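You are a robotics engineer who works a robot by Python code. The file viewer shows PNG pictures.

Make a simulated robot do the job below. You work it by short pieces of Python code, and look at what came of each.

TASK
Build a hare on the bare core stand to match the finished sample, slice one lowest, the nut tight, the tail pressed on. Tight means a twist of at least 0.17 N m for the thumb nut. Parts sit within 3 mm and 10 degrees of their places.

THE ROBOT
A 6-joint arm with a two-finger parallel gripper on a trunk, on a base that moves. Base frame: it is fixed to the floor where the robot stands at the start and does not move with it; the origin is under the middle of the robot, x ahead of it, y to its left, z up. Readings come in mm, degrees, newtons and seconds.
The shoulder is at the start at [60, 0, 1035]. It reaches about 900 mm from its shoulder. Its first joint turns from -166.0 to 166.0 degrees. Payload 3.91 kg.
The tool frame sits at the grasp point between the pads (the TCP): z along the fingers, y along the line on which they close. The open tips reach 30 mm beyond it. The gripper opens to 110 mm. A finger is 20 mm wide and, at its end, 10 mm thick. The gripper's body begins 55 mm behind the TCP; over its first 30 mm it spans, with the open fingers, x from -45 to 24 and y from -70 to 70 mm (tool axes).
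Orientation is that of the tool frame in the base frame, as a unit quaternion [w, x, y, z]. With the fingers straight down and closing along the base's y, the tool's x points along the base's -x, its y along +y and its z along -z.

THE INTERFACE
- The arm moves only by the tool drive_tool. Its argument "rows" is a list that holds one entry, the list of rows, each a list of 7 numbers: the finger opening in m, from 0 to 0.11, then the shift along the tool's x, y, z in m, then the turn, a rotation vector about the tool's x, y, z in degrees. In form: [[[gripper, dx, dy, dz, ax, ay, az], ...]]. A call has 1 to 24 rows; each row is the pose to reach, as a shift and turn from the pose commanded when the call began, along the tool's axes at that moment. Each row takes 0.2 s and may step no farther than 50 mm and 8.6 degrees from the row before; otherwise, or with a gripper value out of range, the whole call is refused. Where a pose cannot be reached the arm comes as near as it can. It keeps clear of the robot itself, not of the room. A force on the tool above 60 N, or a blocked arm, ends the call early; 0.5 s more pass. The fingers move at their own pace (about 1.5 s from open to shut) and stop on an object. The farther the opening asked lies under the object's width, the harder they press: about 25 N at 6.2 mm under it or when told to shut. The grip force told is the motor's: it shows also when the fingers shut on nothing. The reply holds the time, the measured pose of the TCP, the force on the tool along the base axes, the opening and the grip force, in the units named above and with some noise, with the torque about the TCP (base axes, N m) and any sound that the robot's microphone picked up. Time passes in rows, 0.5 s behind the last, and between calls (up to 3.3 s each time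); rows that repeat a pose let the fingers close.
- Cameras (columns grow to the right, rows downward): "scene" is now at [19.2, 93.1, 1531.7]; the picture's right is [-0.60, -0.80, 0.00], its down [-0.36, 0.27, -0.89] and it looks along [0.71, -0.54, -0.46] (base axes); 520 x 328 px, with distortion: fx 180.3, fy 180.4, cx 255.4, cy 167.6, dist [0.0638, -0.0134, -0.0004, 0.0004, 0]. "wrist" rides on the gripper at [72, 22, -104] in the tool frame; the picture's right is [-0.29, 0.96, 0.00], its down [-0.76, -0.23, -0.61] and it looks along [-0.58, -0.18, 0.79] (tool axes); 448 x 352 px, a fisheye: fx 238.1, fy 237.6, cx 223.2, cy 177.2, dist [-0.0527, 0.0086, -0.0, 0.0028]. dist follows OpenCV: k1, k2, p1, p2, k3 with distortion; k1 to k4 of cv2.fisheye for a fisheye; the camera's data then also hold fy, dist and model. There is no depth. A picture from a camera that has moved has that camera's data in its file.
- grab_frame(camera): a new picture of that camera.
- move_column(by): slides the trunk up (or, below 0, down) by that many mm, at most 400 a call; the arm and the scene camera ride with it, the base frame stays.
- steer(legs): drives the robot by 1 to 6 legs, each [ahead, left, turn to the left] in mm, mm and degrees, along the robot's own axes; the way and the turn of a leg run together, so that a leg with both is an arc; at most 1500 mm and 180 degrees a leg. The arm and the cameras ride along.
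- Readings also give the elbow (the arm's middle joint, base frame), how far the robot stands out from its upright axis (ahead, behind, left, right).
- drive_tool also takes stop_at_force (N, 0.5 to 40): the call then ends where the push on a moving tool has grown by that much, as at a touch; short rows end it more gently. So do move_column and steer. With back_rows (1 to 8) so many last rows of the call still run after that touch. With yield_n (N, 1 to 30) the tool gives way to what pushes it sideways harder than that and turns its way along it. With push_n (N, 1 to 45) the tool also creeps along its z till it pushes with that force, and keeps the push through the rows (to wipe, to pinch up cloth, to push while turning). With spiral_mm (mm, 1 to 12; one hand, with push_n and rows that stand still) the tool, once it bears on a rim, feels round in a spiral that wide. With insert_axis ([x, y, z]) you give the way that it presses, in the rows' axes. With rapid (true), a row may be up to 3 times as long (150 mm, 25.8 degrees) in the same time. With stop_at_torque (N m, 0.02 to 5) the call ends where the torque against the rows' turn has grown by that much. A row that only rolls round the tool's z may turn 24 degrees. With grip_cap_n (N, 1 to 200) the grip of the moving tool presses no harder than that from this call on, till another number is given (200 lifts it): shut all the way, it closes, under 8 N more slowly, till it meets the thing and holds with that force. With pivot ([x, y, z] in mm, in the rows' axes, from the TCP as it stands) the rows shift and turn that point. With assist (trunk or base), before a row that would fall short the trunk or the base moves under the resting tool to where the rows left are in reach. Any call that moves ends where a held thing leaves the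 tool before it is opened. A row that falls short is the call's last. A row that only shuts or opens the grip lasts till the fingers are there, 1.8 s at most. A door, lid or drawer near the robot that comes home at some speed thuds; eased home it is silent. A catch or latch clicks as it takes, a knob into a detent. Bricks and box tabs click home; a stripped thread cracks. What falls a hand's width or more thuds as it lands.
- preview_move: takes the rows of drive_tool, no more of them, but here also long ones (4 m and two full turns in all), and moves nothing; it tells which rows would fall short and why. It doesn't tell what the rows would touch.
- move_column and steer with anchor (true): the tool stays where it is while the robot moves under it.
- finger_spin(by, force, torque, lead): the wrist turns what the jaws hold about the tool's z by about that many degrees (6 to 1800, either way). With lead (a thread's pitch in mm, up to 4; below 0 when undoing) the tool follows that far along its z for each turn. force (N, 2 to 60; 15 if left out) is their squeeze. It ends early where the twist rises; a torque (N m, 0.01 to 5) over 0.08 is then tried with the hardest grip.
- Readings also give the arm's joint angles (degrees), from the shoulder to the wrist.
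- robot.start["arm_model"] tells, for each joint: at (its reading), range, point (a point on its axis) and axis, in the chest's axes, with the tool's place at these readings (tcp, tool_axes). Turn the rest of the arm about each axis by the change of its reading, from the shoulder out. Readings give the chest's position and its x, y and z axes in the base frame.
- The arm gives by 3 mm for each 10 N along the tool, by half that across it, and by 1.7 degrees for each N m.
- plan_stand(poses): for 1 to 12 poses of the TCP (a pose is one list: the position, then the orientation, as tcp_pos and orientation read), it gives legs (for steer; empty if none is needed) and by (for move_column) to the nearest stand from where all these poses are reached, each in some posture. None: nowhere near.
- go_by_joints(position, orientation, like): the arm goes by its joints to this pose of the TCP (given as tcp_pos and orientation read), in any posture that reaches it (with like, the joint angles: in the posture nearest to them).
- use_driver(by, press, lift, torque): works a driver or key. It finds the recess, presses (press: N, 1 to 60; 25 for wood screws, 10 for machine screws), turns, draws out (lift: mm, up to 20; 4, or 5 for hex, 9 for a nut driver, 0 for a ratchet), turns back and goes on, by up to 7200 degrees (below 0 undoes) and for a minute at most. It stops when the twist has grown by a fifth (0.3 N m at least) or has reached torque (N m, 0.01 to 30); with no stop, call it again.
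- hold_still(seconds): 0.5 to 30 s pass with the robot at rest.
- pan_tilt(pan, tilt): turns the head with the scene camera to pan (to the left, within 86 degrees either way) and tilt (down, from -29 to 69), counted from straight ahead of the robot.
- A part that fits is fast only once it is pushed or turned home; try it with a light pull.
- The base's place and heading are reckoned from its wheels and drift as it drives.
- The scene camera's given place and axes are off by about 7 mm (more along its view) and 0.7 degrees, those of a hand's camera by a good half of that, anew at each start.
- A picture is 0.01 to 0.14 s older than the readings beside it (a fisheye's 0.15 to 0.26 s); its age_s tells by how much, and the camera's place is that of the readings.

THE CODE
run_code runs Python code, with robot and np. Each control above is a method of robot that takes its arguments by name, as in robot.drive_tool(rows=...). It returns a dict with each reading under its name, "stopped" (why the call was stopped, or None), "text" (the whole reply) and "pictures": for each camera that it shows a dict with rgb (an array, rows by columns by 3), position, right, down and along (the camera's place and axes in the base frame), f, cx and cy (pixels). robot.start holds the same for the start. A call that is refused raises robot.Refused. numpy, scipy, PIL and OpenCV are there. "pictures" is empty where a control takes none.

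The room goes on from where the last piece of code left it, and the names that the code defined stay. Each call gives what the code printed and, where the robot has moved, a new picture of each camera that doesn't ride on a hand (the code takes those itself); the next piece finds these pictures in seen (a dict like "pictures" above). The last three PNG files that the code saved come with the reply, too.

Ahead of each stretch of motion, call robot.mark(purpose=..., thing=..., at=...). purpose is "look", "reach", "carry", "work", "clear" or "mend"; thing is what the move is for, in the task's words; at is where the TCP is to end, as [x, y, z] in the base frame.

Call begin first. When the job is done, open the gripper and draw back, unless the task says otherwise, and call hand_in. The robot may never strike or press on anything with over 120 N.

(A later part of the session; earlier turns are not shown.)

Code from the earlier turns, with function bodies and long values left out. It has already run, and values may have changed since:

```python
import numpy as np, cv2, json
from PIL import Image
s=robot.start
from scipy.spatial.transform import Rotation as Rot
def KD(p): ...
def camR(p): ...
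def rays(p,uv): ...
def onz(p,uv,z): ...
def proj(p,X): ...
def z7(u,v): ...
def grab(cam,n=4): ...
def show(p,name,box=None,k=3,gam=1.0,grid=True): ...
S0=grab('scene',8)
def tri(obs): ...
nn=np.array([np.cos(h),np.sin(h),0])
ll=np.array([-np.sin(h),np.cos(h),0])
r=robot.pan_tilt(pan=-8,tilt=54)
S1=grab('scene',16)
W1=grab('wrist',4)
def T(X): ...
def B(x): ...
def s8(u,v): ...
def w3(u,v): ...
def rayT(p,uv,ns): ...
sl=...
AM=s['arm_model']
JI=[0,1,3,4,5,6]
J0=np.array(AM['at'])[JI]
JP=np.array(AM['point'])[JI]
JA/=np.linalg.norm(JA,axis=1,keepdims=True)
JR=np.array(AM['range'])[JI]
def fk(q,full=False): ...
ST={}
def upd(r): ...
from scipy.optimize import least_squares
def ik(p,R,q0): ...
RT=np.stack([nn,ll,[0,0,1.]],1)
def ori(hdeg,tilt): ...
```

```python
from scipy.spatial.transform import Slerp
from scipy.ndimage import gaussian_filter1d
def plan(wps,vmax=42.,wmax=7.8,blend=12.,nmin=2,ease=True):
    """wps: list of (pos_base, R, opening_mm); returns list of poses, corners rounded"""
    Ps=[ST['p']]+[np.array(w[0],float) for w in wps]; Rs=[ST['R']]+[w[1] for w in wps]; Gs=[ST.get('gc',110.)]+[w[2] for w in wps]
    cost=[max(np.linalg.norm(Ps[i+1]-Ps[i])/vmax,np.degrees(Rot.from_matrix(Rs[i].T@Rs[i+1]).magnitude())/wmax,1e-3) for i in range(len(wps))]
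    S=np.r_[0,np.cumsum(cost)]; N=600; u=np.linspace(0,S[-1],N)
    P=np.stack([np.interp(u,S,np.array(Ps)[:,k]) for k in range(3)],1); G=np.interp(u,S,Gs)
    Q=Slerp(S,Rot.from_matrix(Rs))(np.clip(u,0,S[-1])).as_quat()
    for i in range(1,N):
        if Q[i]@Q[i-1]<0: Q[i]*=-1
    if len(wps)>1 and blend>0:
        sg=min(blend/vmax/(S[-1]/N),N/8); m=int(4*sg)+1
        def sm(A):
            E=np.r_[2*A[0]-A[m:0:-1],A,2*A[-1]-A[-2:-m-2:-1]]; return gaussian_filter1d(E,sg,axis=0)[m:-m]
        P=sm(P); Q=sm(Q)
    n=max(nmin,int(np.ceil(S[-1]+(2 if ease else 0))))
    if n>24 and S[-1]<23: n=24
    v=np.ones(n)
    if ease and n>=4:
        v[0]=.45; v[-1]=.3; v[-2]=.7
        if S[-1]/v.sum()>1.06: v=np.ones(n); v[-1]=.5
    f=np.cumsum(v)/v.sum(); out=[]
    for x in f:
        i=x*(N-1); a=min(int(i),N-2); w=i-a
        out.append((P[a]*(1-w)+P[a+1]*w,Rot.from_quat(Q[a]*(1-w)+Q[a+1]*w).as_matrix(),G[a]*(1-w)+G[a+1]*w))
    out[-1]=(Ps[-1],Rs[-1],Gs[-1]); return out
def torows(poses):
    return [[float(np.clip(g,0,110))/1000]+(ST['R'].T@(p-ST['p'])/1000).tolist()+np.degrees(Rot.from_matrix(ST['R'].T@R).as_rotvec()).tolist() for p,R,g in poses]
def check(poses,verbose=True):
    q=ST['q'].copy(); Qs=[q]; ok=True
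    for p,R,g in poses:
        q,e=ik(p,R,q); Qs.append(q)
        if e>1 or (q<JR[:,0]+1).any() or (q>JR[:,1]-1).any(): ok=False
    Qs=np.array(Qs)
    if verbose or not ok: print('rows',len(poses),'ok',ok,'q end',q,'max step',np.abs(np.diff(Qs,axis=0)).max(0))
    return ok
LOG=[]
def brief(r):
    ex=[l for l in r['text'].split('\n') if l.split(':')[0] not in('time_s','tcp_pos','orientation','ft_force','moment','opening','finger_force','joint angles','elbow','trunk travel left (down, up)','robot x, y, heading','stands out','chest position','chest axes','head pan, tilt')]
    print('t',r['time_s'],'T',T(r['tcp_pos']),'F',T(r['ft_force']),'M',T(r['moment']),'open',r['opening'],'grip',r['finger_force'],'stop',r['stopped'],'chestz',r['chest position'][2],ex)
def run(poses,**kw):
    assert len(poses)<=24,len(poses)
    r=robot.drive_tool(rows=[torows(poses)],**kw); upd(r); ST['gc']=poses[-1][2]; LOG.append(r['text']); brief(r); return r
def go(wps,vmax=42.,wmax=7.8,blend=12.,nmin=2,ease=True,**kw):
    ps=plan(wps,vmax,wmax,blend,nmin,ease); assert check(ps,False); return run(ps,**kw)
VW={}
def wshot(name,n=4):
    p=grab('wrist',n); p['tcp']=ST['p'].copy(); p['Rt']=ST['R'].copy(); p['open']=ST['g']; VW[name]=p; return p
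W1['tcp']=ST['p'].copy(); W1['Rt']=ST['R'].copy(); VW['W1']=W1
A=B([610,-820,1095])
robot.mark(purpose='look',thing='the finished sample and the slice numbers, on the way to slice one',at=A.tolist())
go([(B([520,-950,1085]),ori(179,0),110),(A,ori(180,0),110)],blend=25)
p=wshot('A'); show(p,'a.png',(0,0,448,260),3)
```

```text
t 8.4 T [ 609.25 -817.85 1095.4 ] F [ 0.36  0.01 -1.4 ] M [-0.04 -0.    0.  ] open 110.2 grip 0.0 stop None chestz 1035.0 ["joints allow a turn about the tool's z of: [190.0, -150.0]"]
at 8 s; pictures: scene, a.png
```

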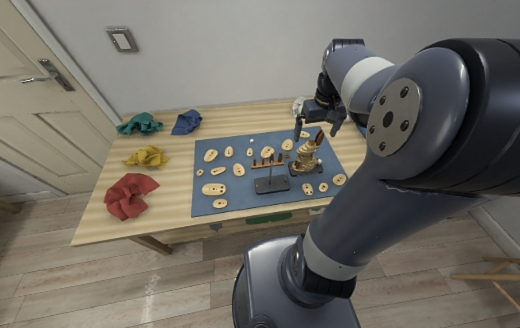

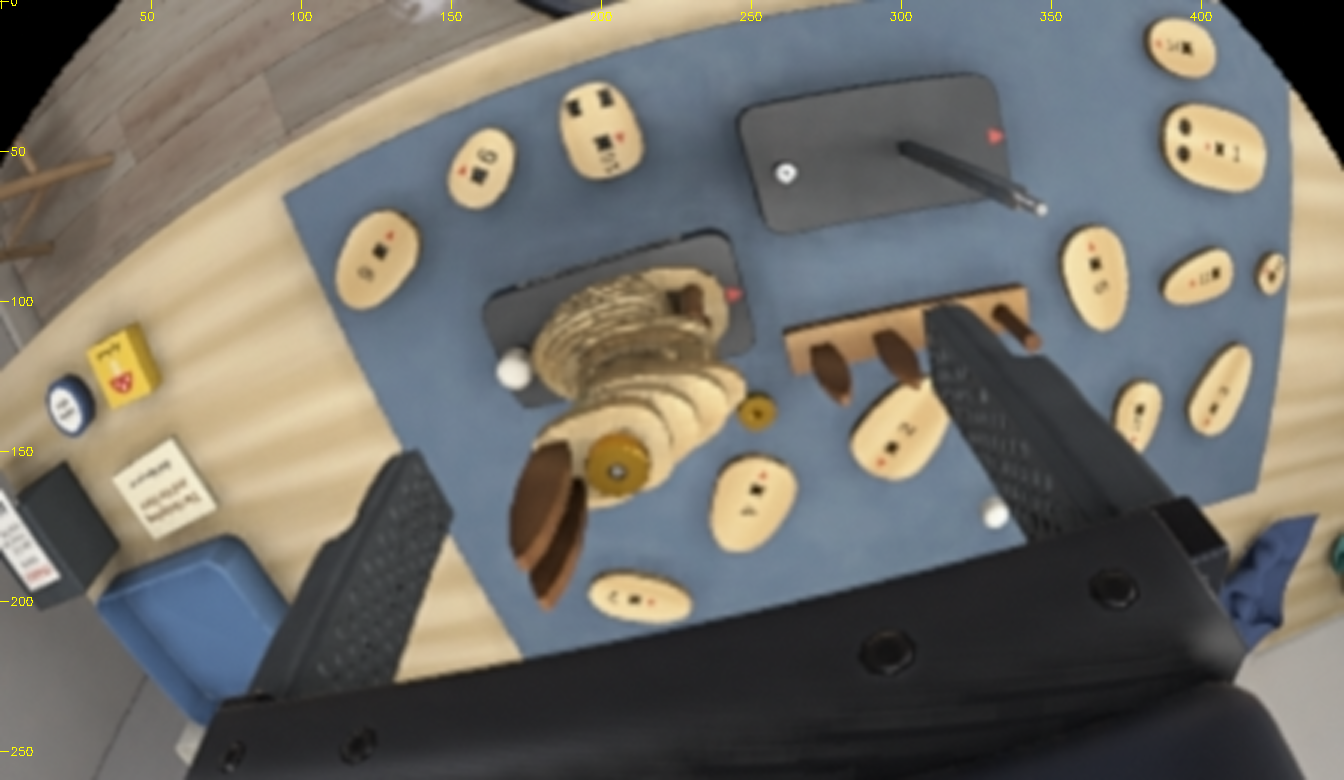

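```python
p=wshot('A',12); show(p,'a.png',(140,20,290,215),7,0.8)
show(p,'b.png',(240,10,440,165),7,0.8)
S2=grab('scene',10); show(S2,'c.png',(270,50,380,170),9,0.6)
```

```text
at 8 s; pictures: a.png, b.png, c.png
```

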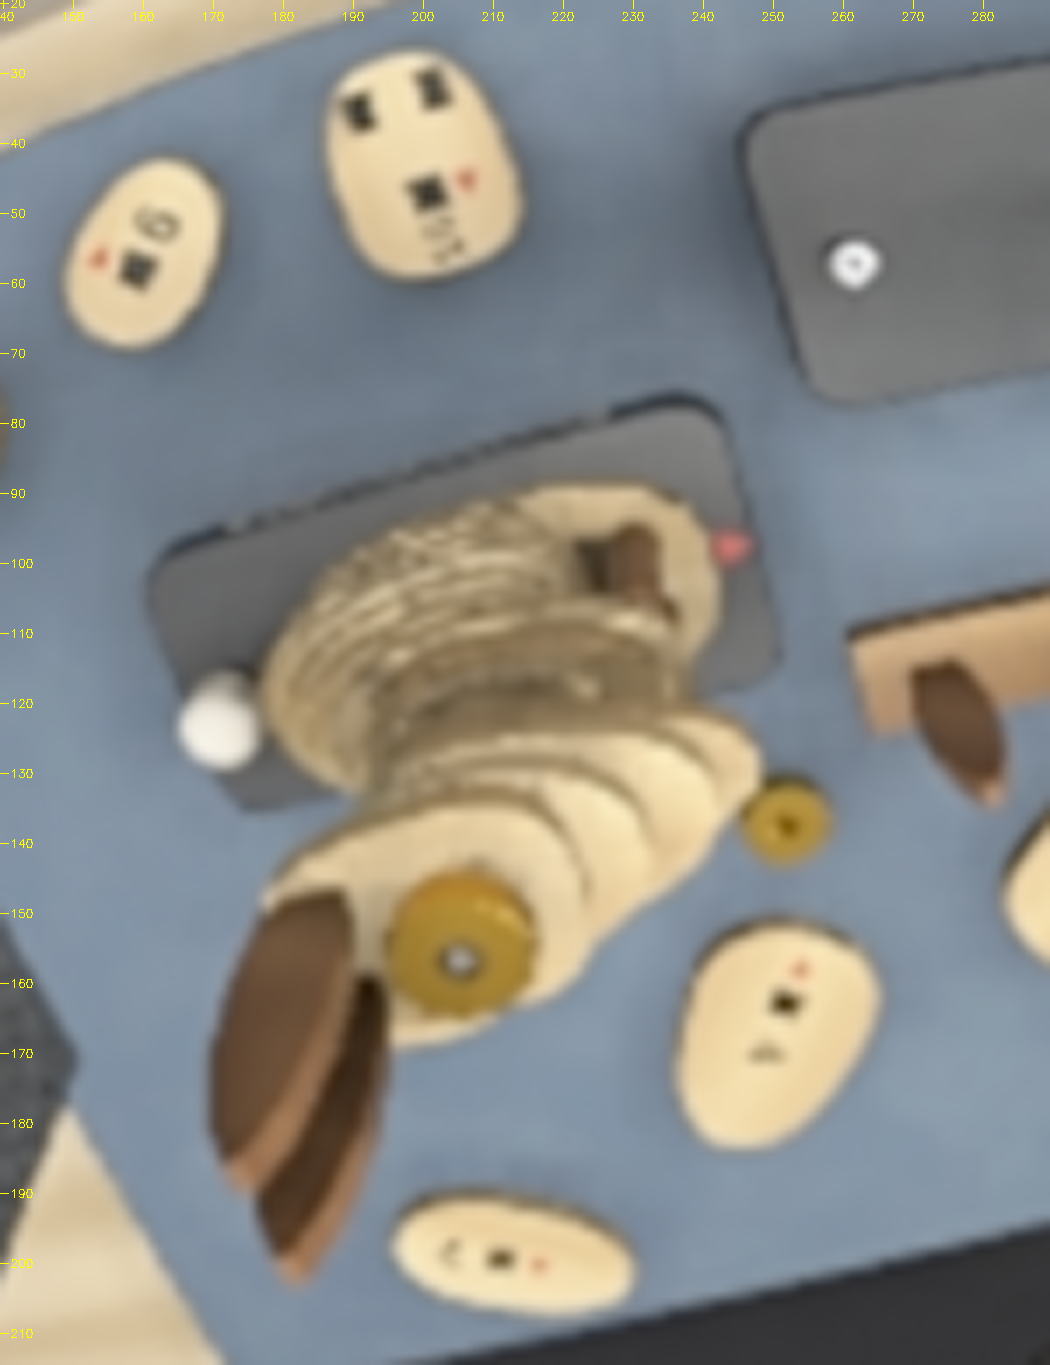

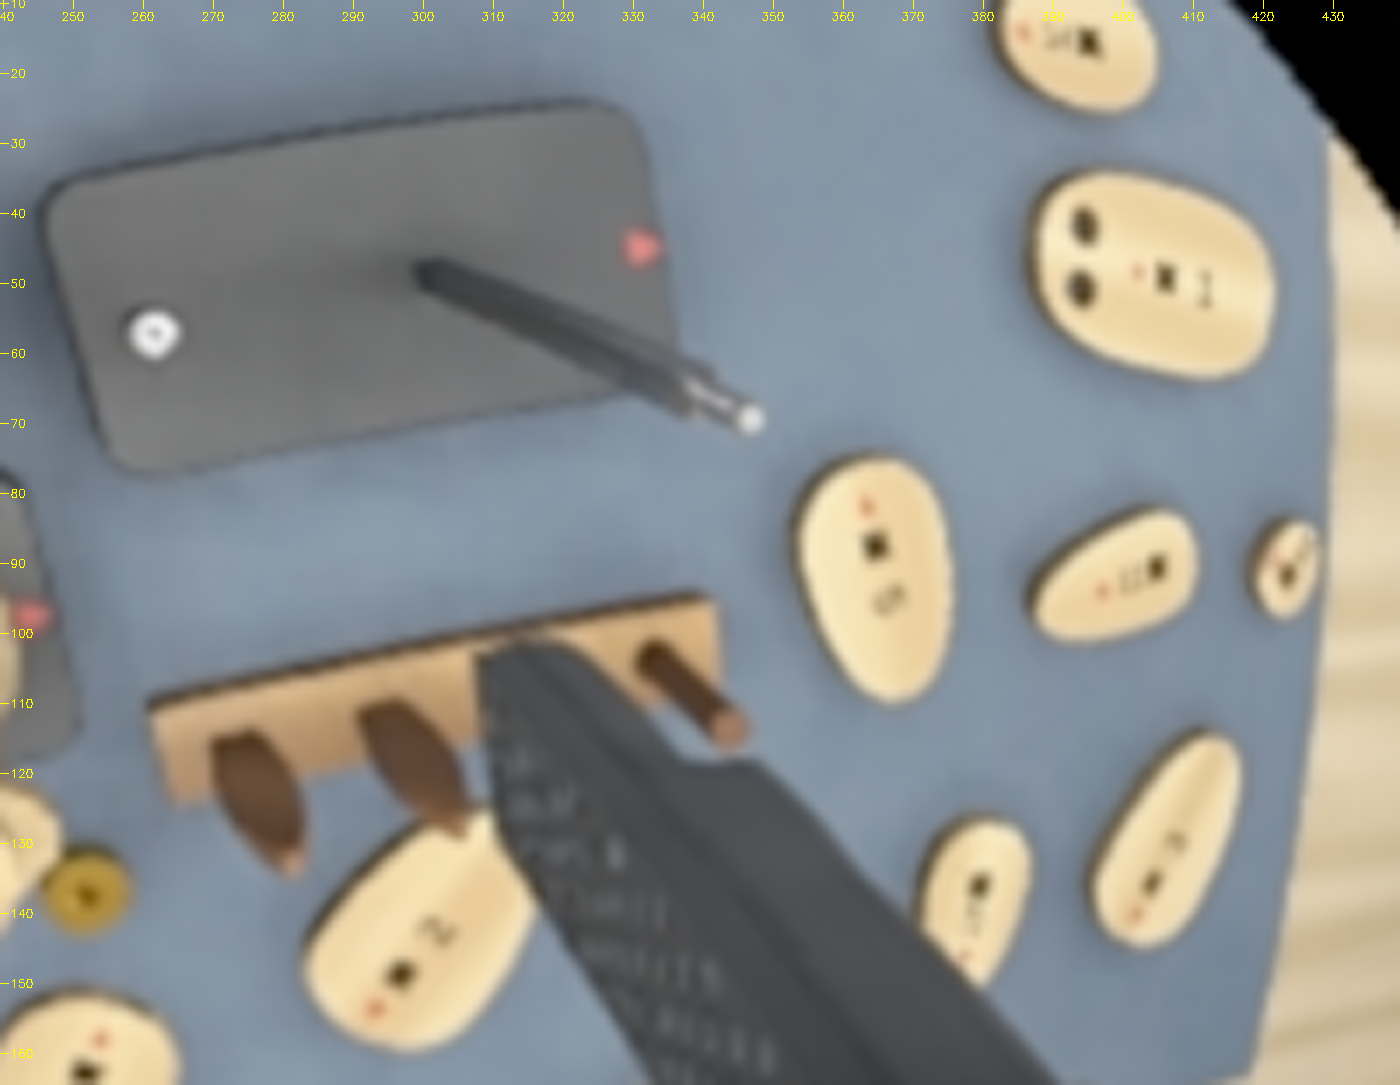

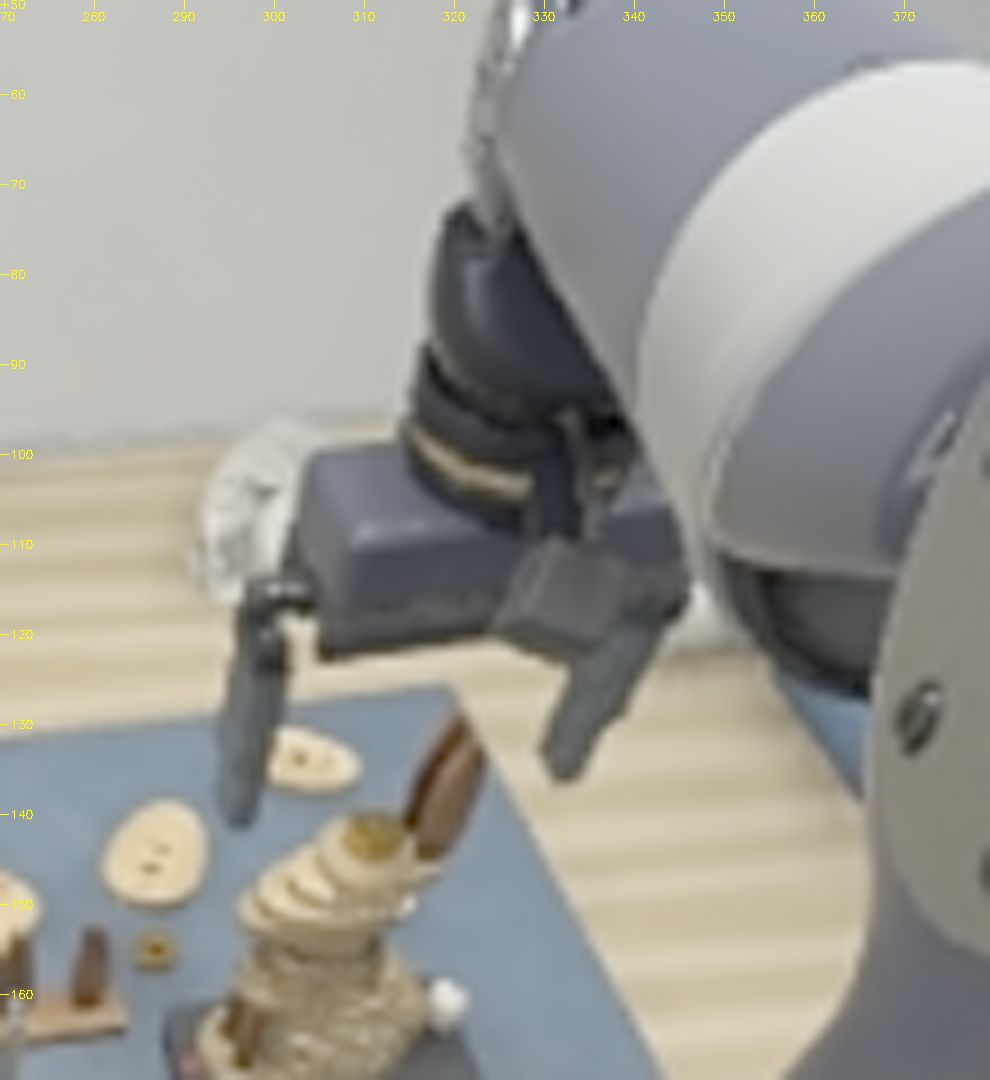

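```python
def zz(x0,y0,k): return lambda u,v:((u+.5)/k-.5+x0,(v+.5)/k-.5+y0)
a1=zz(140,20,7); a2=zz(240,10,7); w6=zz(230,55,6)
PA=VW['A']
for nm,a,b in [('hole6',a1(126,260)*1,None)][:0]: pass
obs={'hole6':[(PA,w3(380,251)),(W1,w6(210,388))],'hole9':[(PA,a1(138,272)),(W1,w6(465,256))],'hole15':[(PA,a1(428,194)),(W1,w6(707,229))],
'arrow':[(PA,a2(642,246)),(W1,w6(1224,273))],'rodfoot':[(PA,a2(428,273)),(W1,w6(1123,293))],'tailS':[(PA,a1(219,729)),(W1,w6(510,676))],'hole5':[(PA,a2(876,546)),(W1,w6(1283,464))],'pin':[(PA,a2(154,333)),(W1,w6(997,341))],'leg':[(PA,a2(731,727)),(W1,w6(1235,624))]}
for k,v in obs.items():
    X,e=tri(v); print(k,T(X),e)
X=T(tri(obs['rodfoot'])[0])
print(rayT(PA,a2(751,419),[X[0]-3,X[0],X[0]+3]))
print(rayT(PA,a2(698,392),[X[0]-3,X[0],X[0]+3]))
for nm,uv in dict(s1=a2(1166,279),leg1=a2(1084,225),leg2=a2(1081,289),s2=a2(401,974),s3=a2(1152,882),s4=a1(786,1003),s5=a2(876,546),s7=a1(500,1259),nut=a2(88,893)).items(): print(nm,T(onz(PA,[uv],820)[0]))
```

```text
hole6 [ 573.47 -990.65  797.97] [0.8, 0.8]
hole9 [ 555.02 -915.09  796.91] [0.9, 0.9]
hole15 [ 561.62 -842.12  797.89] [0.8, 0.8]
arrow [ 604.17 -623.75  806.17] [0.3, 0.3]
rodfoot [ 602.78 -682.81  809.16] [0.7, 0.7]
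tailS [ 667.11 -929.12  831.62] [1.7, 1.7]
hole5 [ 699.09 -556.7   796.82] [0.4, 0.4]
pin [ 602.09 -753.16  823.11] [0.9, 0.9]
leg [ 720.6  -633.77  847.97] [0.3, 0.3]
[[ 599.78 -689.87  988.67]
 [ 602.78 -684.91  978.65]
 [ 605.78 -679.96  968.63]]
[[ 599.78 -689.66  970.6 ]
 [ 602.78 -684.7   959.72]
 [ 605.78 -679.73  948.85]]
s1 [ 619.76 -455.09  820.  ]
leg1 [ 603.67 -486.53  820.  ]
leg2 [ 622.08 -490.02  820.  ]
s2 [ 788.95 -725.74  820.  ]
s3 [ 818.45 -454.89  820.  ]
s4 [ 796.59 -817.44  820.  ]
s5 [ 690.09 -570.56  820.  ]
s7 [ 864.75 -923.82  820.  ]
nut [ 741.87 -804.02  820.  ]
at 8 s; pictures: none, as the robot has not moved
```

```python
def cyl(c,r,z0,z1,dz=6):
    out=[]
    for z in np.arange(z0,z1+.1,dz).tolist()+[z1]:
        m=max(4,int(2*np.pi*r/6))
        out+= [[c[0]+r*np.cos(a),c[1]+r*np.sin(a),z] for a in np.linspace(0,2*np.pi,m,endpoint=False)]
    return np.array(out)
def boxp(lo,hi,st=7):
    g=[np.linspace(lo[i],hi[i],max(2,int((hi[i]-lo[i])/st)+1)) for i in range(3)]
    return np.stack(np.meshgrid(*g),-1).reshape(-1,3)
for nm,uv,z in [('nutS',a1(460,960),975),('nose',w3(745,385),915),('arrowS',a1(731,547),806),('rackc',w3(785,332),799),('rackc',w3(1025,290),799),('rackc',w3(793,373),799),('platec',a2(45,205),806),('platec',a2(630,110),806),('platec',a2(125,470),806)]: print(nm,T(onz(PA,[uv],z)[0]))
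print(rayT(PA,a1(240,1188),[650,660,670]),rayT(PA,a1(297,1282),[670,680,690]))
print(rayT(PA,a2(292,868),[712,718,724]),rayT(PA,a1(460,960),[655,660,665]))
print('legfoot',T(onz(S1,[(170,252.5)],0)[0]), 'wall',T(onz(S1,[(220,105.5)],787)[0]))
OB={'rod':cyl((603,-683),4,806,979,4),
    'sample':np.r_[boxp((630,-920,806),(698,-800,880)),boxp((636,-905,880),(690,-795,960)),cyl((662,-858),13,960,980),boxp((640,-925,955),(688,-872,1045)),boxp((655,-940,806),(678,-918,845))],
    'rack':np.r_[boxp((700,-785,787),(735,-620,800)),boxp((710,-775,800),(726,-710,872)),boxp((712,-685,800),(727,-627,850))],
    'table':boxp((478,-1400,787),(1050,100,798),20),
    'trays':np.r_[boxp((640,-1400,787),(1040,-1110,860),20),boxp((930,-1090,787),(1040,-930,840),15),boxp((880,-400,787),(1040,-220,850),15)],
    'wall':boxp((1065,-1400,787),(1066,100,1300),25)}
def dbox(P,lo,hi):
    lo=np.array(lo);hi=np.array(hi); d=np.maximum(lo-P,P-hi); return np.linalg.norm(np.maximum(d,0),axis=1)+np.minimum(d.max(1),0)
def dcap(P,a,b,r):
    a=np.array(a,float);b=np.array(b,float); t=np.clip((P-a)@(b-a)/max((b-a)@(b-a),1e-9),0,1); return np.linalg.norm(P-a-t[:,None]*(b-a),axis=1)-r
def clear(p,R,g,q=None,skip=()):
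    res={}
    if q is not None:
        _,_,pts=fk(q,True); pts=[ST['cR']@x+ST['cp'] for x in pts]
    for k,O in OB.items():
        if k in skip: continue
        Ob=B(O); P=(Ob-p)@R
        d={'body':dbox(P,(-45,-75,-105),(24,75,-55)),'cam':np.minimum(dcap(P,(79,24,-114),(79,24,-114),21),dcap(P,(35,10,-122),(79,24,-120),12)),'wrist':np.minimum(dcap(P,(0,0,-135),(0,0,-205),45),dcap(P,(0,0,-205),(0,0,-205),62))}
        if k!='table': d['fing']=np.minimum.reduce([dbox(P,(-10,g/2,-5),(10,g/2+11,30)),dbox(P,(-10,-g/2-11,-5),(10,-g/2,30)),dbox(P,(-12,g/2,-55),(12,g/2+20,-5)),dbox(P,(-12,-g/2-20,-55),(12,-g/2,-5))])
        if q is not None: d['arm']=np.minimum(dcap(Ob,pts[2],pts[4],58),dcap(Ob,pts[1],pts[2],70))
        m=min(d,key=lambda x:d[x].min()); res[k]=(round(float(d[m].min())),m)
    return res
def check(poses,verbose=True,skip=()):
    q=ST['q'].copy(); Qs=[q]; ok=True; mn={}
    for p,R,g in poses:
        q,e=ik(p,R,q); Qs.append(q)
        if e>1 or (q<JR[:,0]+1).any() or (q>JR[:,1]-1).any(): ok=False
        for k,v in clear(p,R,g,q,skip).items():
            if k not in mn or v[0]<mn[k][0]: mn[k]=v
    Qs=np.array(Qs); ST['mn']=mn
    if verbose or not ok: print('rows',len(poses),'ok',ok,'q end',q,'max step',np.abs(np.diff(Qs,axis=0)).max(0),'clear',{k:v for k,v in mn.items() if v[0]<60})
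    return ok
def tcp_for(gp,R,zt=24.,xt=-3.):  # grasp point (table axes) sits at (xt,0,zt) in the tool
    return B(gp)-R@np.array([xt,0,zt])
def solve(p,R,hd,al):
    q=ST['q'].copy()
    for u in np.linspace(0,1,8): q,e=ik(p,ori(180+(hd-180)*u,al*u),q)
    return q,e
def test(gp,hd,al,g):
    R=ori(hd,al); p=tcp_for(gp,R); q,e=solve(p,R,hd,al); print(gp,hd,al,q,round(e,1),{k:v for k,v in clear(p,R,g,q).items() if v[0]<50})
test((630,-440,792),88,45,85); test((603,-683,811),270,45,70); test((603,-683,811),270,40,70)
test((790,-705,792),135,45,75); test((603,-700,821),270,45,70)
test((825,-435,792),150,30,75);test((825,-435,792),330,30,75); test((603,-700,831),90,20,70); test((603,-700,831),90,30,70)
test((820,-830,792),160,20,75); test((820,-830,792),335,30,75)
```

```text
nutS [ 667.3  -856.18  975.  ]
nose [ 675.53 -803.66  915.  ]
arrowS [ 669.47 -799.18  806.  ]
rackc [ 703.7  -775.19  799.  ]
rackc [ 709.01 -614.65  799.  ]
rackc [ 732.02 -776.5   799.  ]
platec [ 568.72 -767.92  806.  ]
platec [ 568.5  -619.52  806.  ]
platec [ 638.06 -767.22  806.  ]
[[ 650.   -874.42 1044.96]
 [ 660.   -881.48 1031.31]
 [ 670.   -888.54 1017.66]] [[ 670.   -875.8  1041.26]
 [ 680.   -881.9  1029.38]
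 [ 690.   -888.01 1017.49]]
[[ 712.   -758.03  885.9 ]
 [ 718.   -756.79  875.16]
 [ 724.   -755.55  864.43]] [[ 655.   -850.36  996.14]
 [ 660.   -852.72  987.55]
 [ 665.   -855.09  978.95]]
legfoot [626.36   7.75   0.  ] wall [1244.47 -519.37  787.  ]
(630, -440, 792) 88 45 [-19.1   53.3  103.46  84.63  42.08  33.7 ] 0.0 {'rod': (20, 'arm'), 'table': (20, 'body')}
(603, -683, 811) 270 45 [-30.86  50.88 102.07 -44.5   61.74 -26.78] 0.0 {'rod': (22, 'cam'), 'rack': (36, 'body'), 'table': (39, 'body')}
(603, -683, 811) 270 40 [-28.91  48.33 103.8  -42.77  57.3  -29.58] 0.0 {'rod': (11, 'cam'), 'rack': (36, 'body'), 'table': (47, 'body')}
(790, -705, 792) 135 45 [  7.62  80.99  33.3   25.12 103.44  33.12] 0.0 {'sample': (33, 'arm'), 'rack': (12, 'fing'), 'table': (21, 'body')}
(603, -700, 821) 270 45 [-28.63  48.79 103.91 -45.99  61.19 -27.8 ] 0.0 {'rod': (9, 'cam'), 'rack': (35, 'body'), 'table': (49, 'body')}
(825, -435, 792) 150 30 [-20.32  91.2    4.87  22.73 103.69  50.16] 0.0 {'rod': (38, 'arm'), 'table': (41, 'body'), 'trays': (0, 'body')}
(825, -435, 792) 330 30 [-37.37  65.41  60.59 -38.18  47.47 -89.58] 0.0 {'table': (41, 'body'), 'trays': (19, 'fing')}
(603, -700, 831) 90 20 [  8.72  36.16 111.34  31.17  40.6   54.26] 0.0 {'rod': (5, 'cam'), 'sample': (11, 'body'), 'rack': (37, 'body')}
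(603, -700, 831) 90 30 [ 14.52  39.51 109.79  40.53  47.68  41.5 ] 0.0 {'rod': (7, 'cam'), 'sample': (-6, 'wrist'), 'rack': (33, 'body')}
(820, -830, 792) 160 20 [11.11 74.64 37.06  2.48 88.15  6.67] 0.0 {'sample': (24, 'arm')}
(820, -830, 792) 335 30 [   7.     53.84   87.84  -41.13   12.29 -125.3 ] 0.0 {'sample': (-17, 'wrist'), 'rack': (12, 'body'), 'table': (41, 'body')}
at 8 s; pictures: none, as the robot has not moved
```

```python
def ortho(p,z,c,size,res=0.5):
    """top view in table axes: up=+n, left=+l. c=(n,l) centre, size=(dn,dl)"""
    H=int(size[0]/res); W=int(size[1]/res)
    n_=c[0]-(np.arange(H)-(H-1)/2)*res; l_=c[1]-(np.arange(W)-(W-1)/2)*res
    N,L=np.meshgrid(n_,l_,indexing='ij'); X=B(np.stack([N,L,np.full_like(N,z)],-1).reshape(-1,3))
    uv=proj(p,X).reshape(H,W,2).astype(np.float32)
    im=cv2.remap(p['rgb'].astype(np.float32),uv[...,0],uv[...,1],cv2.INTER_CUBIC)
    return im,n_,l_
def showo(o,name,st=20,gam=1.,marks=()):
    im,n_,l_=o; c=(255*np.clip(im/255,0,1)**gam).astype(np.uint8).copy(); res=n_[0]-n_[1]
    for v in np.arange(np.ceil(n_[-1]/st)*st,n_[0],st):
        y=int(round((n_[0]-v)/res)); cv2.line(c,(0,y),(8,y),(255,255,0),1); cv2.putText(c,'%d'%v,(10,y+4),0,.38,(255,255,0),1)
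    for v in np.arange(np.ceil(l_[-1]/st)*st,l_[0],st):
        x=int(round((l_[0]-v)/res)); cv2.line(c,(x,0),(x,8),(255,255,0),1); cv2.putText(c,'%d'%v,(x-16,20),0,.38,(255,255,0),1)
    for m in marks:
        m=np.atleast_2d(m); pts=np.c_[(l_[0]-m[:,1])/res,(n_[0]-m[:,0])/res]
        if len(m)==1: cv2.drawMarker(c,tuple(int(round(x)) for x in pts[0]),(0,255,0),cv2.MARKER_CROSS,9,1)
        else: cv2.polylines(c,[np.round(pts*16).astype(np.int32)],True,(0,255,0),1,cv2.LINE_AA,4)
    if name: Image.fromarray(c).save(name)
    return c
showo(ortho(PA,797,(720,-700),(480,740),0.5),'a.png',50)
showo(ortho(S1,808,(760,-700),(1000,1500),1.0),'b.png',100)
for z in (830,870): print('chest',T(onz(S1,[(248,251),(270,238),(300,235)],z)))
print(T(onz(W1,[(407,36),(135,93),(200,72),(300,48)],0)))
```

```text
chest [[ 360.17 -569.23  830.  ]
 [ 388.01 -651.04  830.  ]
 [ 380.58 -757.37  830.  ]]
chest [[ 351.93 -569.34  870.  ]
 [ 378.09 -646.19  870.  ]
 [ 371.11 -746.07  870.  ]]
[[  608.96    33.69     0.  ]
 [  574.21 -1540.38     0.  ]
 [  600.77 -1185.97     0.  ]
 [  614.39  -684.45     0.  ]]
at 8 s; pictures: a.png, b.png
```

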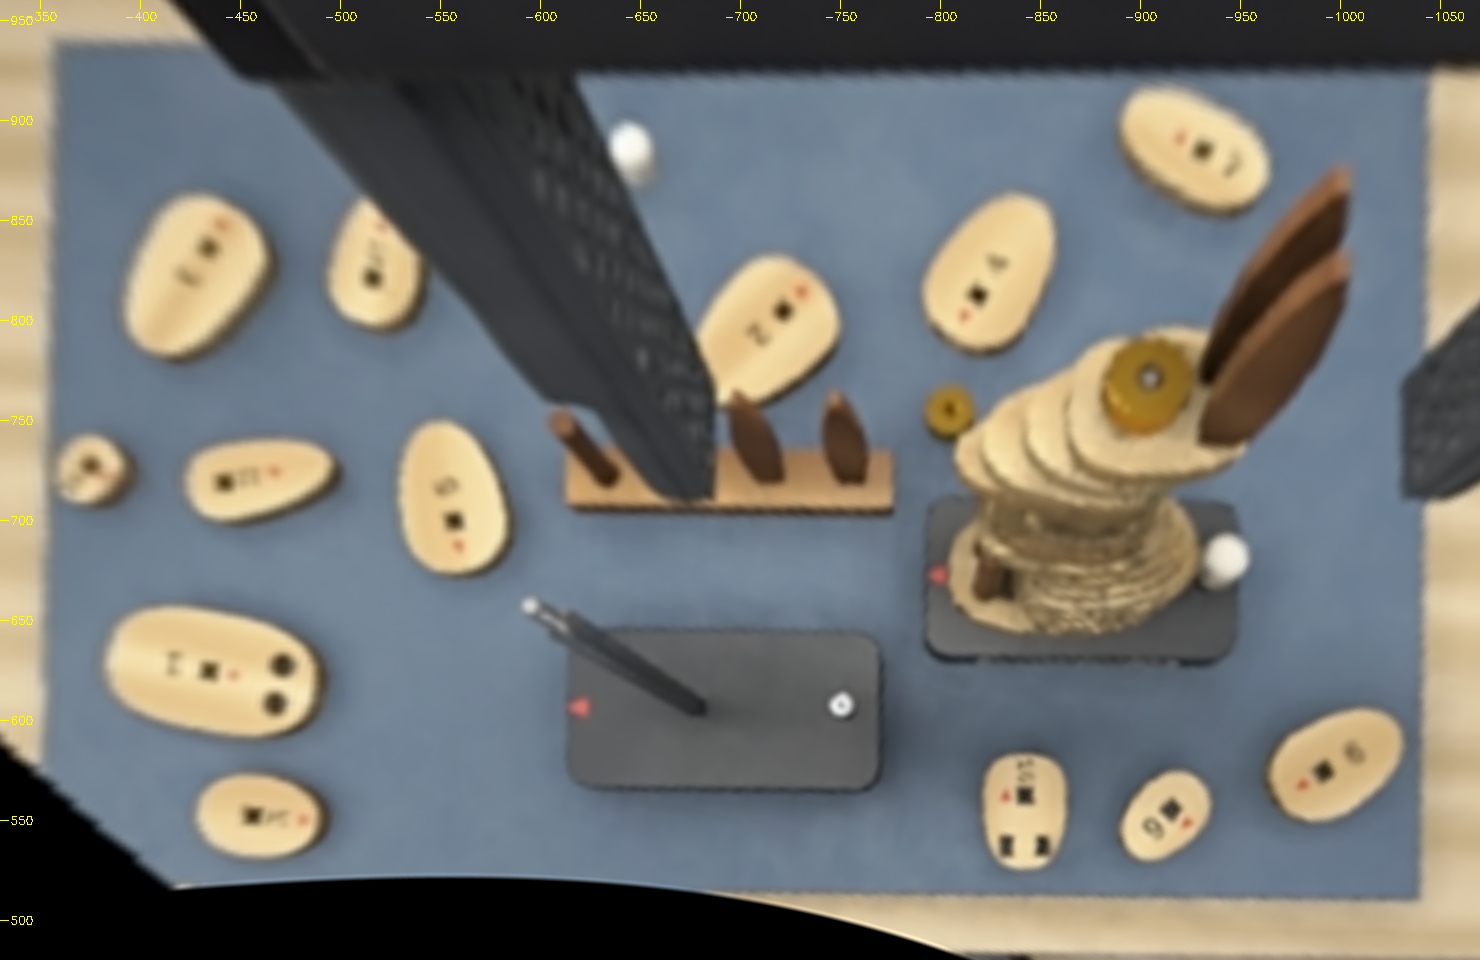

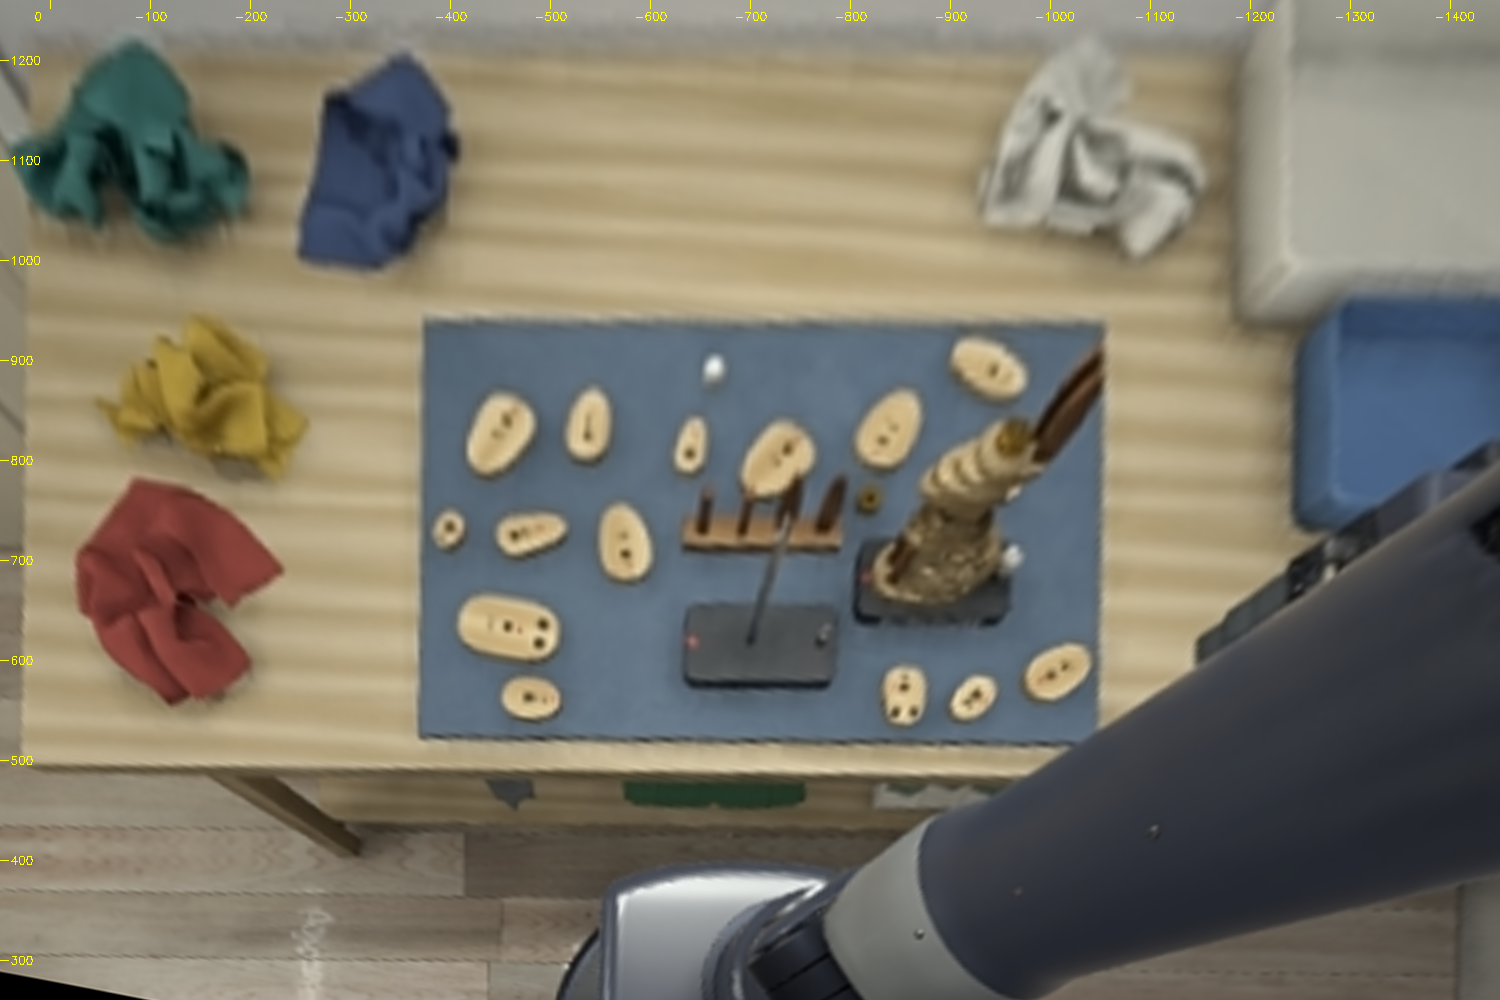

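```python
OB['trays']=np.r_[boxp((720,-1400,787),(1200,-1180,870),20),boxp((990,-1150,787),(1200,-910,850),15),boxp((980,-400,787),(1200,-230,850),15),boxp((780,-245,787),(940,-30,850),15),boxp((550,-225,787),(780,0,850),15)]
OB['wall']=boxp((1210,-1400,787),(1211,100,1300),25); OB['table']=boxp((478,-1400,787),(1200,100,798),20)
OB['sample']=np.r_[boxp((634,-922,806),(704,-803,866)),boxp((644,-890,866),(694,-815,906)),boxp((645,-895,906),(692,-800,958)),cyl((667,-856),13,958,980),boxp((652,-900,955),(684,-868,1035)),boxp((657,-940,806),(678,-918,845))]
OB['rack']=np.r_[boxp((703,-777,787),(735,-613,800)),boxp((714,-765,800),(724,-700,877)),boxp((713,-680,800),(725,-628,850))]
SL={1:((625,-434),259,0,63),2:((804,-722),318,10,60),3:((836,-434),330,12,62),4:((813,-819),150,10,56),5:((700,-557),189,10,52),6:((574,-991),122,6,47),7:((885,-932),62,-4,48),8:((785,-945),100,-4,45),9:((555,-915),142,-4,38),10:((727,-375),148,-3,36),11:((803,-625),352,-10,33),12:((719,-442),278,-12,39),13:((822,-516),352,-8,45),14:((552,-456),268,-4,42),15:((562,-842),0,8,43)}
def dirv(a): a=np.radians(a); return np.array([np.cos(a),np.sin(a),0.])
def best_ik(p,R):
    out=[]
    d=ST['cR'].T@(p-R[:,2]*205-ST['cp'])-JP[1]; j1=-np.degrees(np.arctan2(d[1],d[0]))
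    for j4,j6 in((0,0),(60,90),(-60,-90),(0,150),(0,-150)):
        q,e=ik(p,R,np.array([j1,45,90,j4,50,j6.__float__()]))
        q=(q+180)%360-180
        if e<.5 and (q>JR[:,0]+2).all() and (q<JR[:,1]-2).all() and q[4]>0: return q
    return None
def ev(gp,hd,al,g):
    R=ori(hd,al); p=tcp_for(gp,R); q=best_ik(p,R)
    if q is None: return 'noIK'
    c=clear(p,R,g,q); k=min(c,key=lambda x:c[x][0]); return '%s %s %d j3=%d j5=%d j6=%d'%(k,c[k][1],c[k][0],q[2],q[4],q[5])
cp0=ST['cp'].copy(); ST['cp']=cp0+45*nn
for k in range(1,10):
    (hn,hl),fr,back,w=SL[k]
    for rel in (180,0):
        for al in ((45,35) if k<4 else (30,20)):
            gp=np.array([hn,hl,792.])-dirv(fr)*back*.6; gq=np.array([603,-683-back*.6,801.+10*k])
            print(k,rel,al,'| pick',ev(gp,fr+rel,al,w+16),'| place',ev(gq,90+rel,al,w+10))
ST['cp']=cp0
```

```text
1 180 45 | pick table body 20 j3=115 j5=38 j6=18 | place rod cam 22 j3=109 j5=59 j6=-21
1 180 35 | pick table body 35 j3=113 j5=26 j6=36 | place rod cam 2 j3=113 j5=50 j6=-27
1 0 45 | pick table body 20 j3=63 j5=90 j6=-20 | place sample wrist -17 j3=114 j5=54 j6=20
1 0 35 | pick table body 35 j3=71 j5=78 j6=-21 | place sample wrist -2 j3=117 j5=45 j6=27
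2 180 45 | pick table body 20 j3=44 j5=99 j6=27 | place rod cam 17 j3=110 j5=59 j6=-22
2 180 35 | pick rack fing 22 j3=53 j5=87 j6=27 | place rod cam 0 j3=113 j5=50 j6=-28
2 0 45 | pick rack body -25 j3=101 j5=36 j6=-35 | place sample wrist -12 j3=114 j5=55 j6=21
2 0 35 | pick rack body -25 j3=99 j5=28 j6=-57 | place sample wrist 0 j3=117 j5=46 j6=29
3 180 45 | pick rod arm 13 j3=6 j5=110 j6=50 | place rod cam 17 j3=110 j5=60 j6=-23
3 180 35 | pick trays body 32 j3=24 j5=96 j6=46 | place rod cam 3 j3=113 j5=51 j6=-30
3 0 45 | pick table body 20 j3=71 j5=49 j6=-61 | place sample wrist -10 j3=114 j5=56 j6=23
3 0 35 | pick table body 35 j3=69 j5=45 j6=-75 | place sample wrist 2 j3=117 j5=48 j6=31
4 180 30 | pick sample wrist -6 j3=97 j5=12 j6=-92 | place rod body 6 j3=115 j5=49 j6=-35
4 180 20 | pick sample body 14 j3=90 j5=21 j6=-141 | place rod body -6 j3=117 j5=41 j6=-47
4 0 30 | pick sample arm 37 j3=42 j5=93 j6=13 | place rod cam 9 j3=118 j5=45 j6=38
4 0 20 | pick sample arm 50 j3=54 j5=78 j6=13 | place rod body 4 j3=119 j5=38 j6=52
5 180 30 | pick rack fing 11 j3=115 j5=12 j6=-28 | place rod body 6 j3=115 j5=50 j6=-37
5 180 20 | pick rack fing 11 j3=109 j5=9 j6=-132 | place rod body -6 j3=117 j5=43 j6=-48
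5 0 30 | pick rack fing 11 j3=69 j5=78 j6=7 | place sample body 10 j3=118 j5=46 j6=40
5 0 20 | pick rack fing 11 j3=78 j5=65 j6=8 | place rod body 4 j3=119 j5=39 j6=53
6 180 30 | pick sample body 12 j3=122 j5=16 j6=-14 | place rod body 9 j3=114 j5=52 j6=-38
6 180 20 | pick sample body 12 j3=116 j5=5 j6=-107 | place rod body -4 j3=117 j5=44 j6=-49
6 0 30 | pick sample body 41 j3=79 j5=73 j6=6 | place sample body 13 j3=118 j5=48 j6=41
6 0 20 | pick sample body 35 j3=87 j5=60 j6=7 | place rod body 2 j3=119 j5=41 j6=55
7 180 30 | pick trays body 7 j3=37 j5=77 j6=-63 | place rod body 15 j3=114 j5=54 j6=-39
7 180 20 | pick trays body 8 j3=41 j5=71 j6=-68 | place rod body 0 j3=116 j5=47 j6=-50
7 0 30 | pick sample arm 23 j3=48 j5=66 j6=71 | place rod body 10 j3=118 j5=49 j6=44
7 0 20 | pick sample arm 25 j3=48 j5=63 j6=80 | place rod body -3 j3=119 j5=42 j6=58
8 180 30 | pick sample body -7 j3=85 j5=36 j6=-75 | place rod body 15 j3=114 j5=55 j6=-40
8 180 20 | pick sample body -4 j3=81 j5=37 j6=-95 | place rod body 1 j3=116 j5=48 j6=-51
8 0 30 | pick sample arm 37 j3=52 j5=81 j6=38 | place rod body 10 j3=118 j5=50 j6=45
8 0 20 | pick sample arm 30 j3=59 j5=70 j6=40 | place rod body -3 j3=118 j5=44 j6=59
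9 180 30 | pick noIK | place rod body 15 j3=113 j5=57 j6=-41
9 180 20 | pick noIK | place rod body 0 j3=115 j5=50 j6=-52
9 0 30 | pick sample body -19 j3=94 j5=64 j6=0 | place rod body 10 j3=117 j5=52 j6=47
9 0 20 | pick sample body -11 j3=102 j5=51 j6=0 | place rod body -3 j3=118 j5=46 j6=61
at 8 s; pictures: none, as the robot has not moved
```

```python
R1=ori(79,45); G1=np.array([625,-434,792.])
robot.mark(purpose='reach',thing='slice one',at=tcp_for(G1,R1).tolist())
r=upd(robot.steer(legs=[[45,0,0]])); brief(r); print(r['robot x, y, heading'])
wps=[(B([660,-650,1075]),ori(160,8),100),(B([660,-520,1000]),ori(130,20),90)]
ps=plan(wps,blend=25); check(ps)
print(proj(dict(PA,position=ps[-1][0]+ps[-1][1]@(PA['Rt'].T@(PA['position']-PA['tcp'])),**{k:ps[-1][1]@PA['Rt'].T@PA[k] for k in('right','down','along')}),B([[625,-434,797],[727,-375,797],[822,-516,797],[552,-456,797],[803,-625,797],[700,-557,797],[603,-683,978]])))
if min(v[0] for v in ST['mn'].values())>25:
    run(ps); p=wshot('B',6); show(p,'a.png',(0,0,448,260),3)
```

```text
t 9.6 T [ 653.1  -819.98 1094.1 ] F [0.05 0.09 0.3 ] M [-0.02  0.    0.  ] open 110.2 grip 0.0 stop None chestz 1035.6 []
[581.7, -478.0, 29.9]
rows 11 ok True q end [-21.19  26.62  90.89  19.85  70.84  61.55] max step [5.63 2.48 0.82 3.53 2.7  9.78] clear {'rod': (53, 'fing'), 'sample': (27, 'fing')}
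[[240.21  63.21]
 [323.34  61.33]
 [335.17 175.96]
 [185.72  58.36]
 [289.92 229.17]
 [252.02 164.54]
 [108.21 280.75]]
t 12.3 T [ 660.   -520.68  999.6 ] F [-0.33 -0.73  0.3 ] M [ 0.02  0.01 -0.01] open 89.7 grip 0.0 stop None chestz 1035.1 ["joints allow a turn about the tool's z of: [110.0, -230.0]"]
at 12 s; pictures: scene, a.png
```

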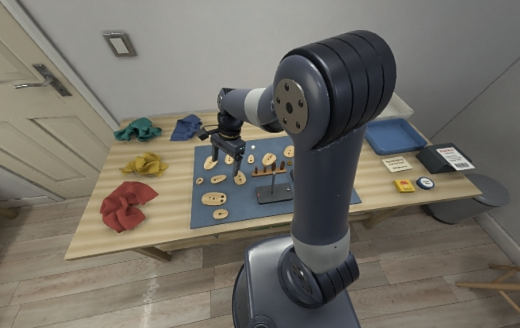

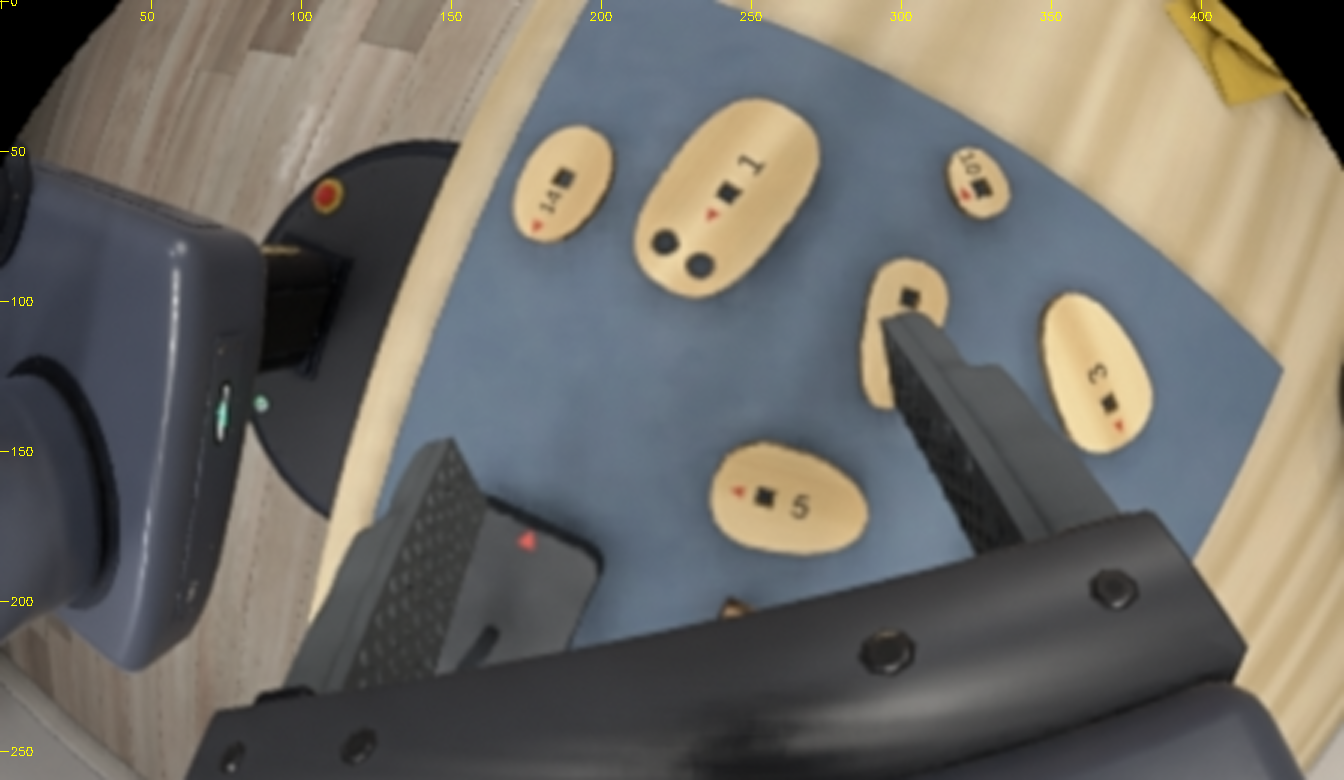

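```python
PB=VW['B']
for k in VW:
    p=VW[k]; print(k,p['Rt'].T@(p['position']-p['tcp']),(p['Rt'].T@camR(p)).T.round(3).tolist())
def toolview(p,y,res=0.1):
    xs=np.arange(-30,30,res); zs=np.arange(-45,45,res); X,Z=np.meshgrid(xs,zs)
    P=np.stack([X,np.full_like(X,y),Z],-1).reshape(-1,3)@p['Rt'].T+p['tcp']
    uv=proj(p,P).reshape(len(zs),len(xs),2).astype(np.float32)
    c=(255*np.clip(cv2.remap(p['rgb'].astype(np.float32),uv[...,0],uv[...,1],cv2.INTER_CUBIC)/255,0,1)**.6).astype(np.uint8).copy()
    for v in range(-40,41,10):
        Y=int((v+45)/res); cv2.line(c,(0,Y),(c.shape[1],Y),(255,255,0),1); cv2.putText(c,str(v),(2,Y-2),0,.4,(255,255,0),1)
    for v in range(-20,21,10):
        X=int((v+30)/res); cv2.line(c,(X,0),(X,c.shape[0]),(255,255,0),1); cv2.putText(c,str(v),(X+2,12),0,.4,(255,255,0),1)
    return c
Image.fromarray(np.hstack([toolview(PB,-44.9),toolview(PB,44.9)])).save('a.png')
showo(ortho(PB,797,(690,-470),(340,280),0.3),'b.png',20)
```

```text
W1 [  74.1    21.92 -104.9 ] [[-0.289, 0.957, 0.001], [-0.761, -0.23, -0.607], [-0.581, -0.176, 0.795]]
A [  73.03   23.19 -104.25] [[-0.289, 0.957, 0.002], [-0.76, -0.228, -0.609], [-0.583, -0.178, 0.793]]
B [  74.81   20.75 -105.  ] [[-0.29, 0.957, -0.003], [-0.759, -0.232, -0.609], [-0.583, -0.175, 0.793]]
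at 12 s; pictures: a.png, b.png
```

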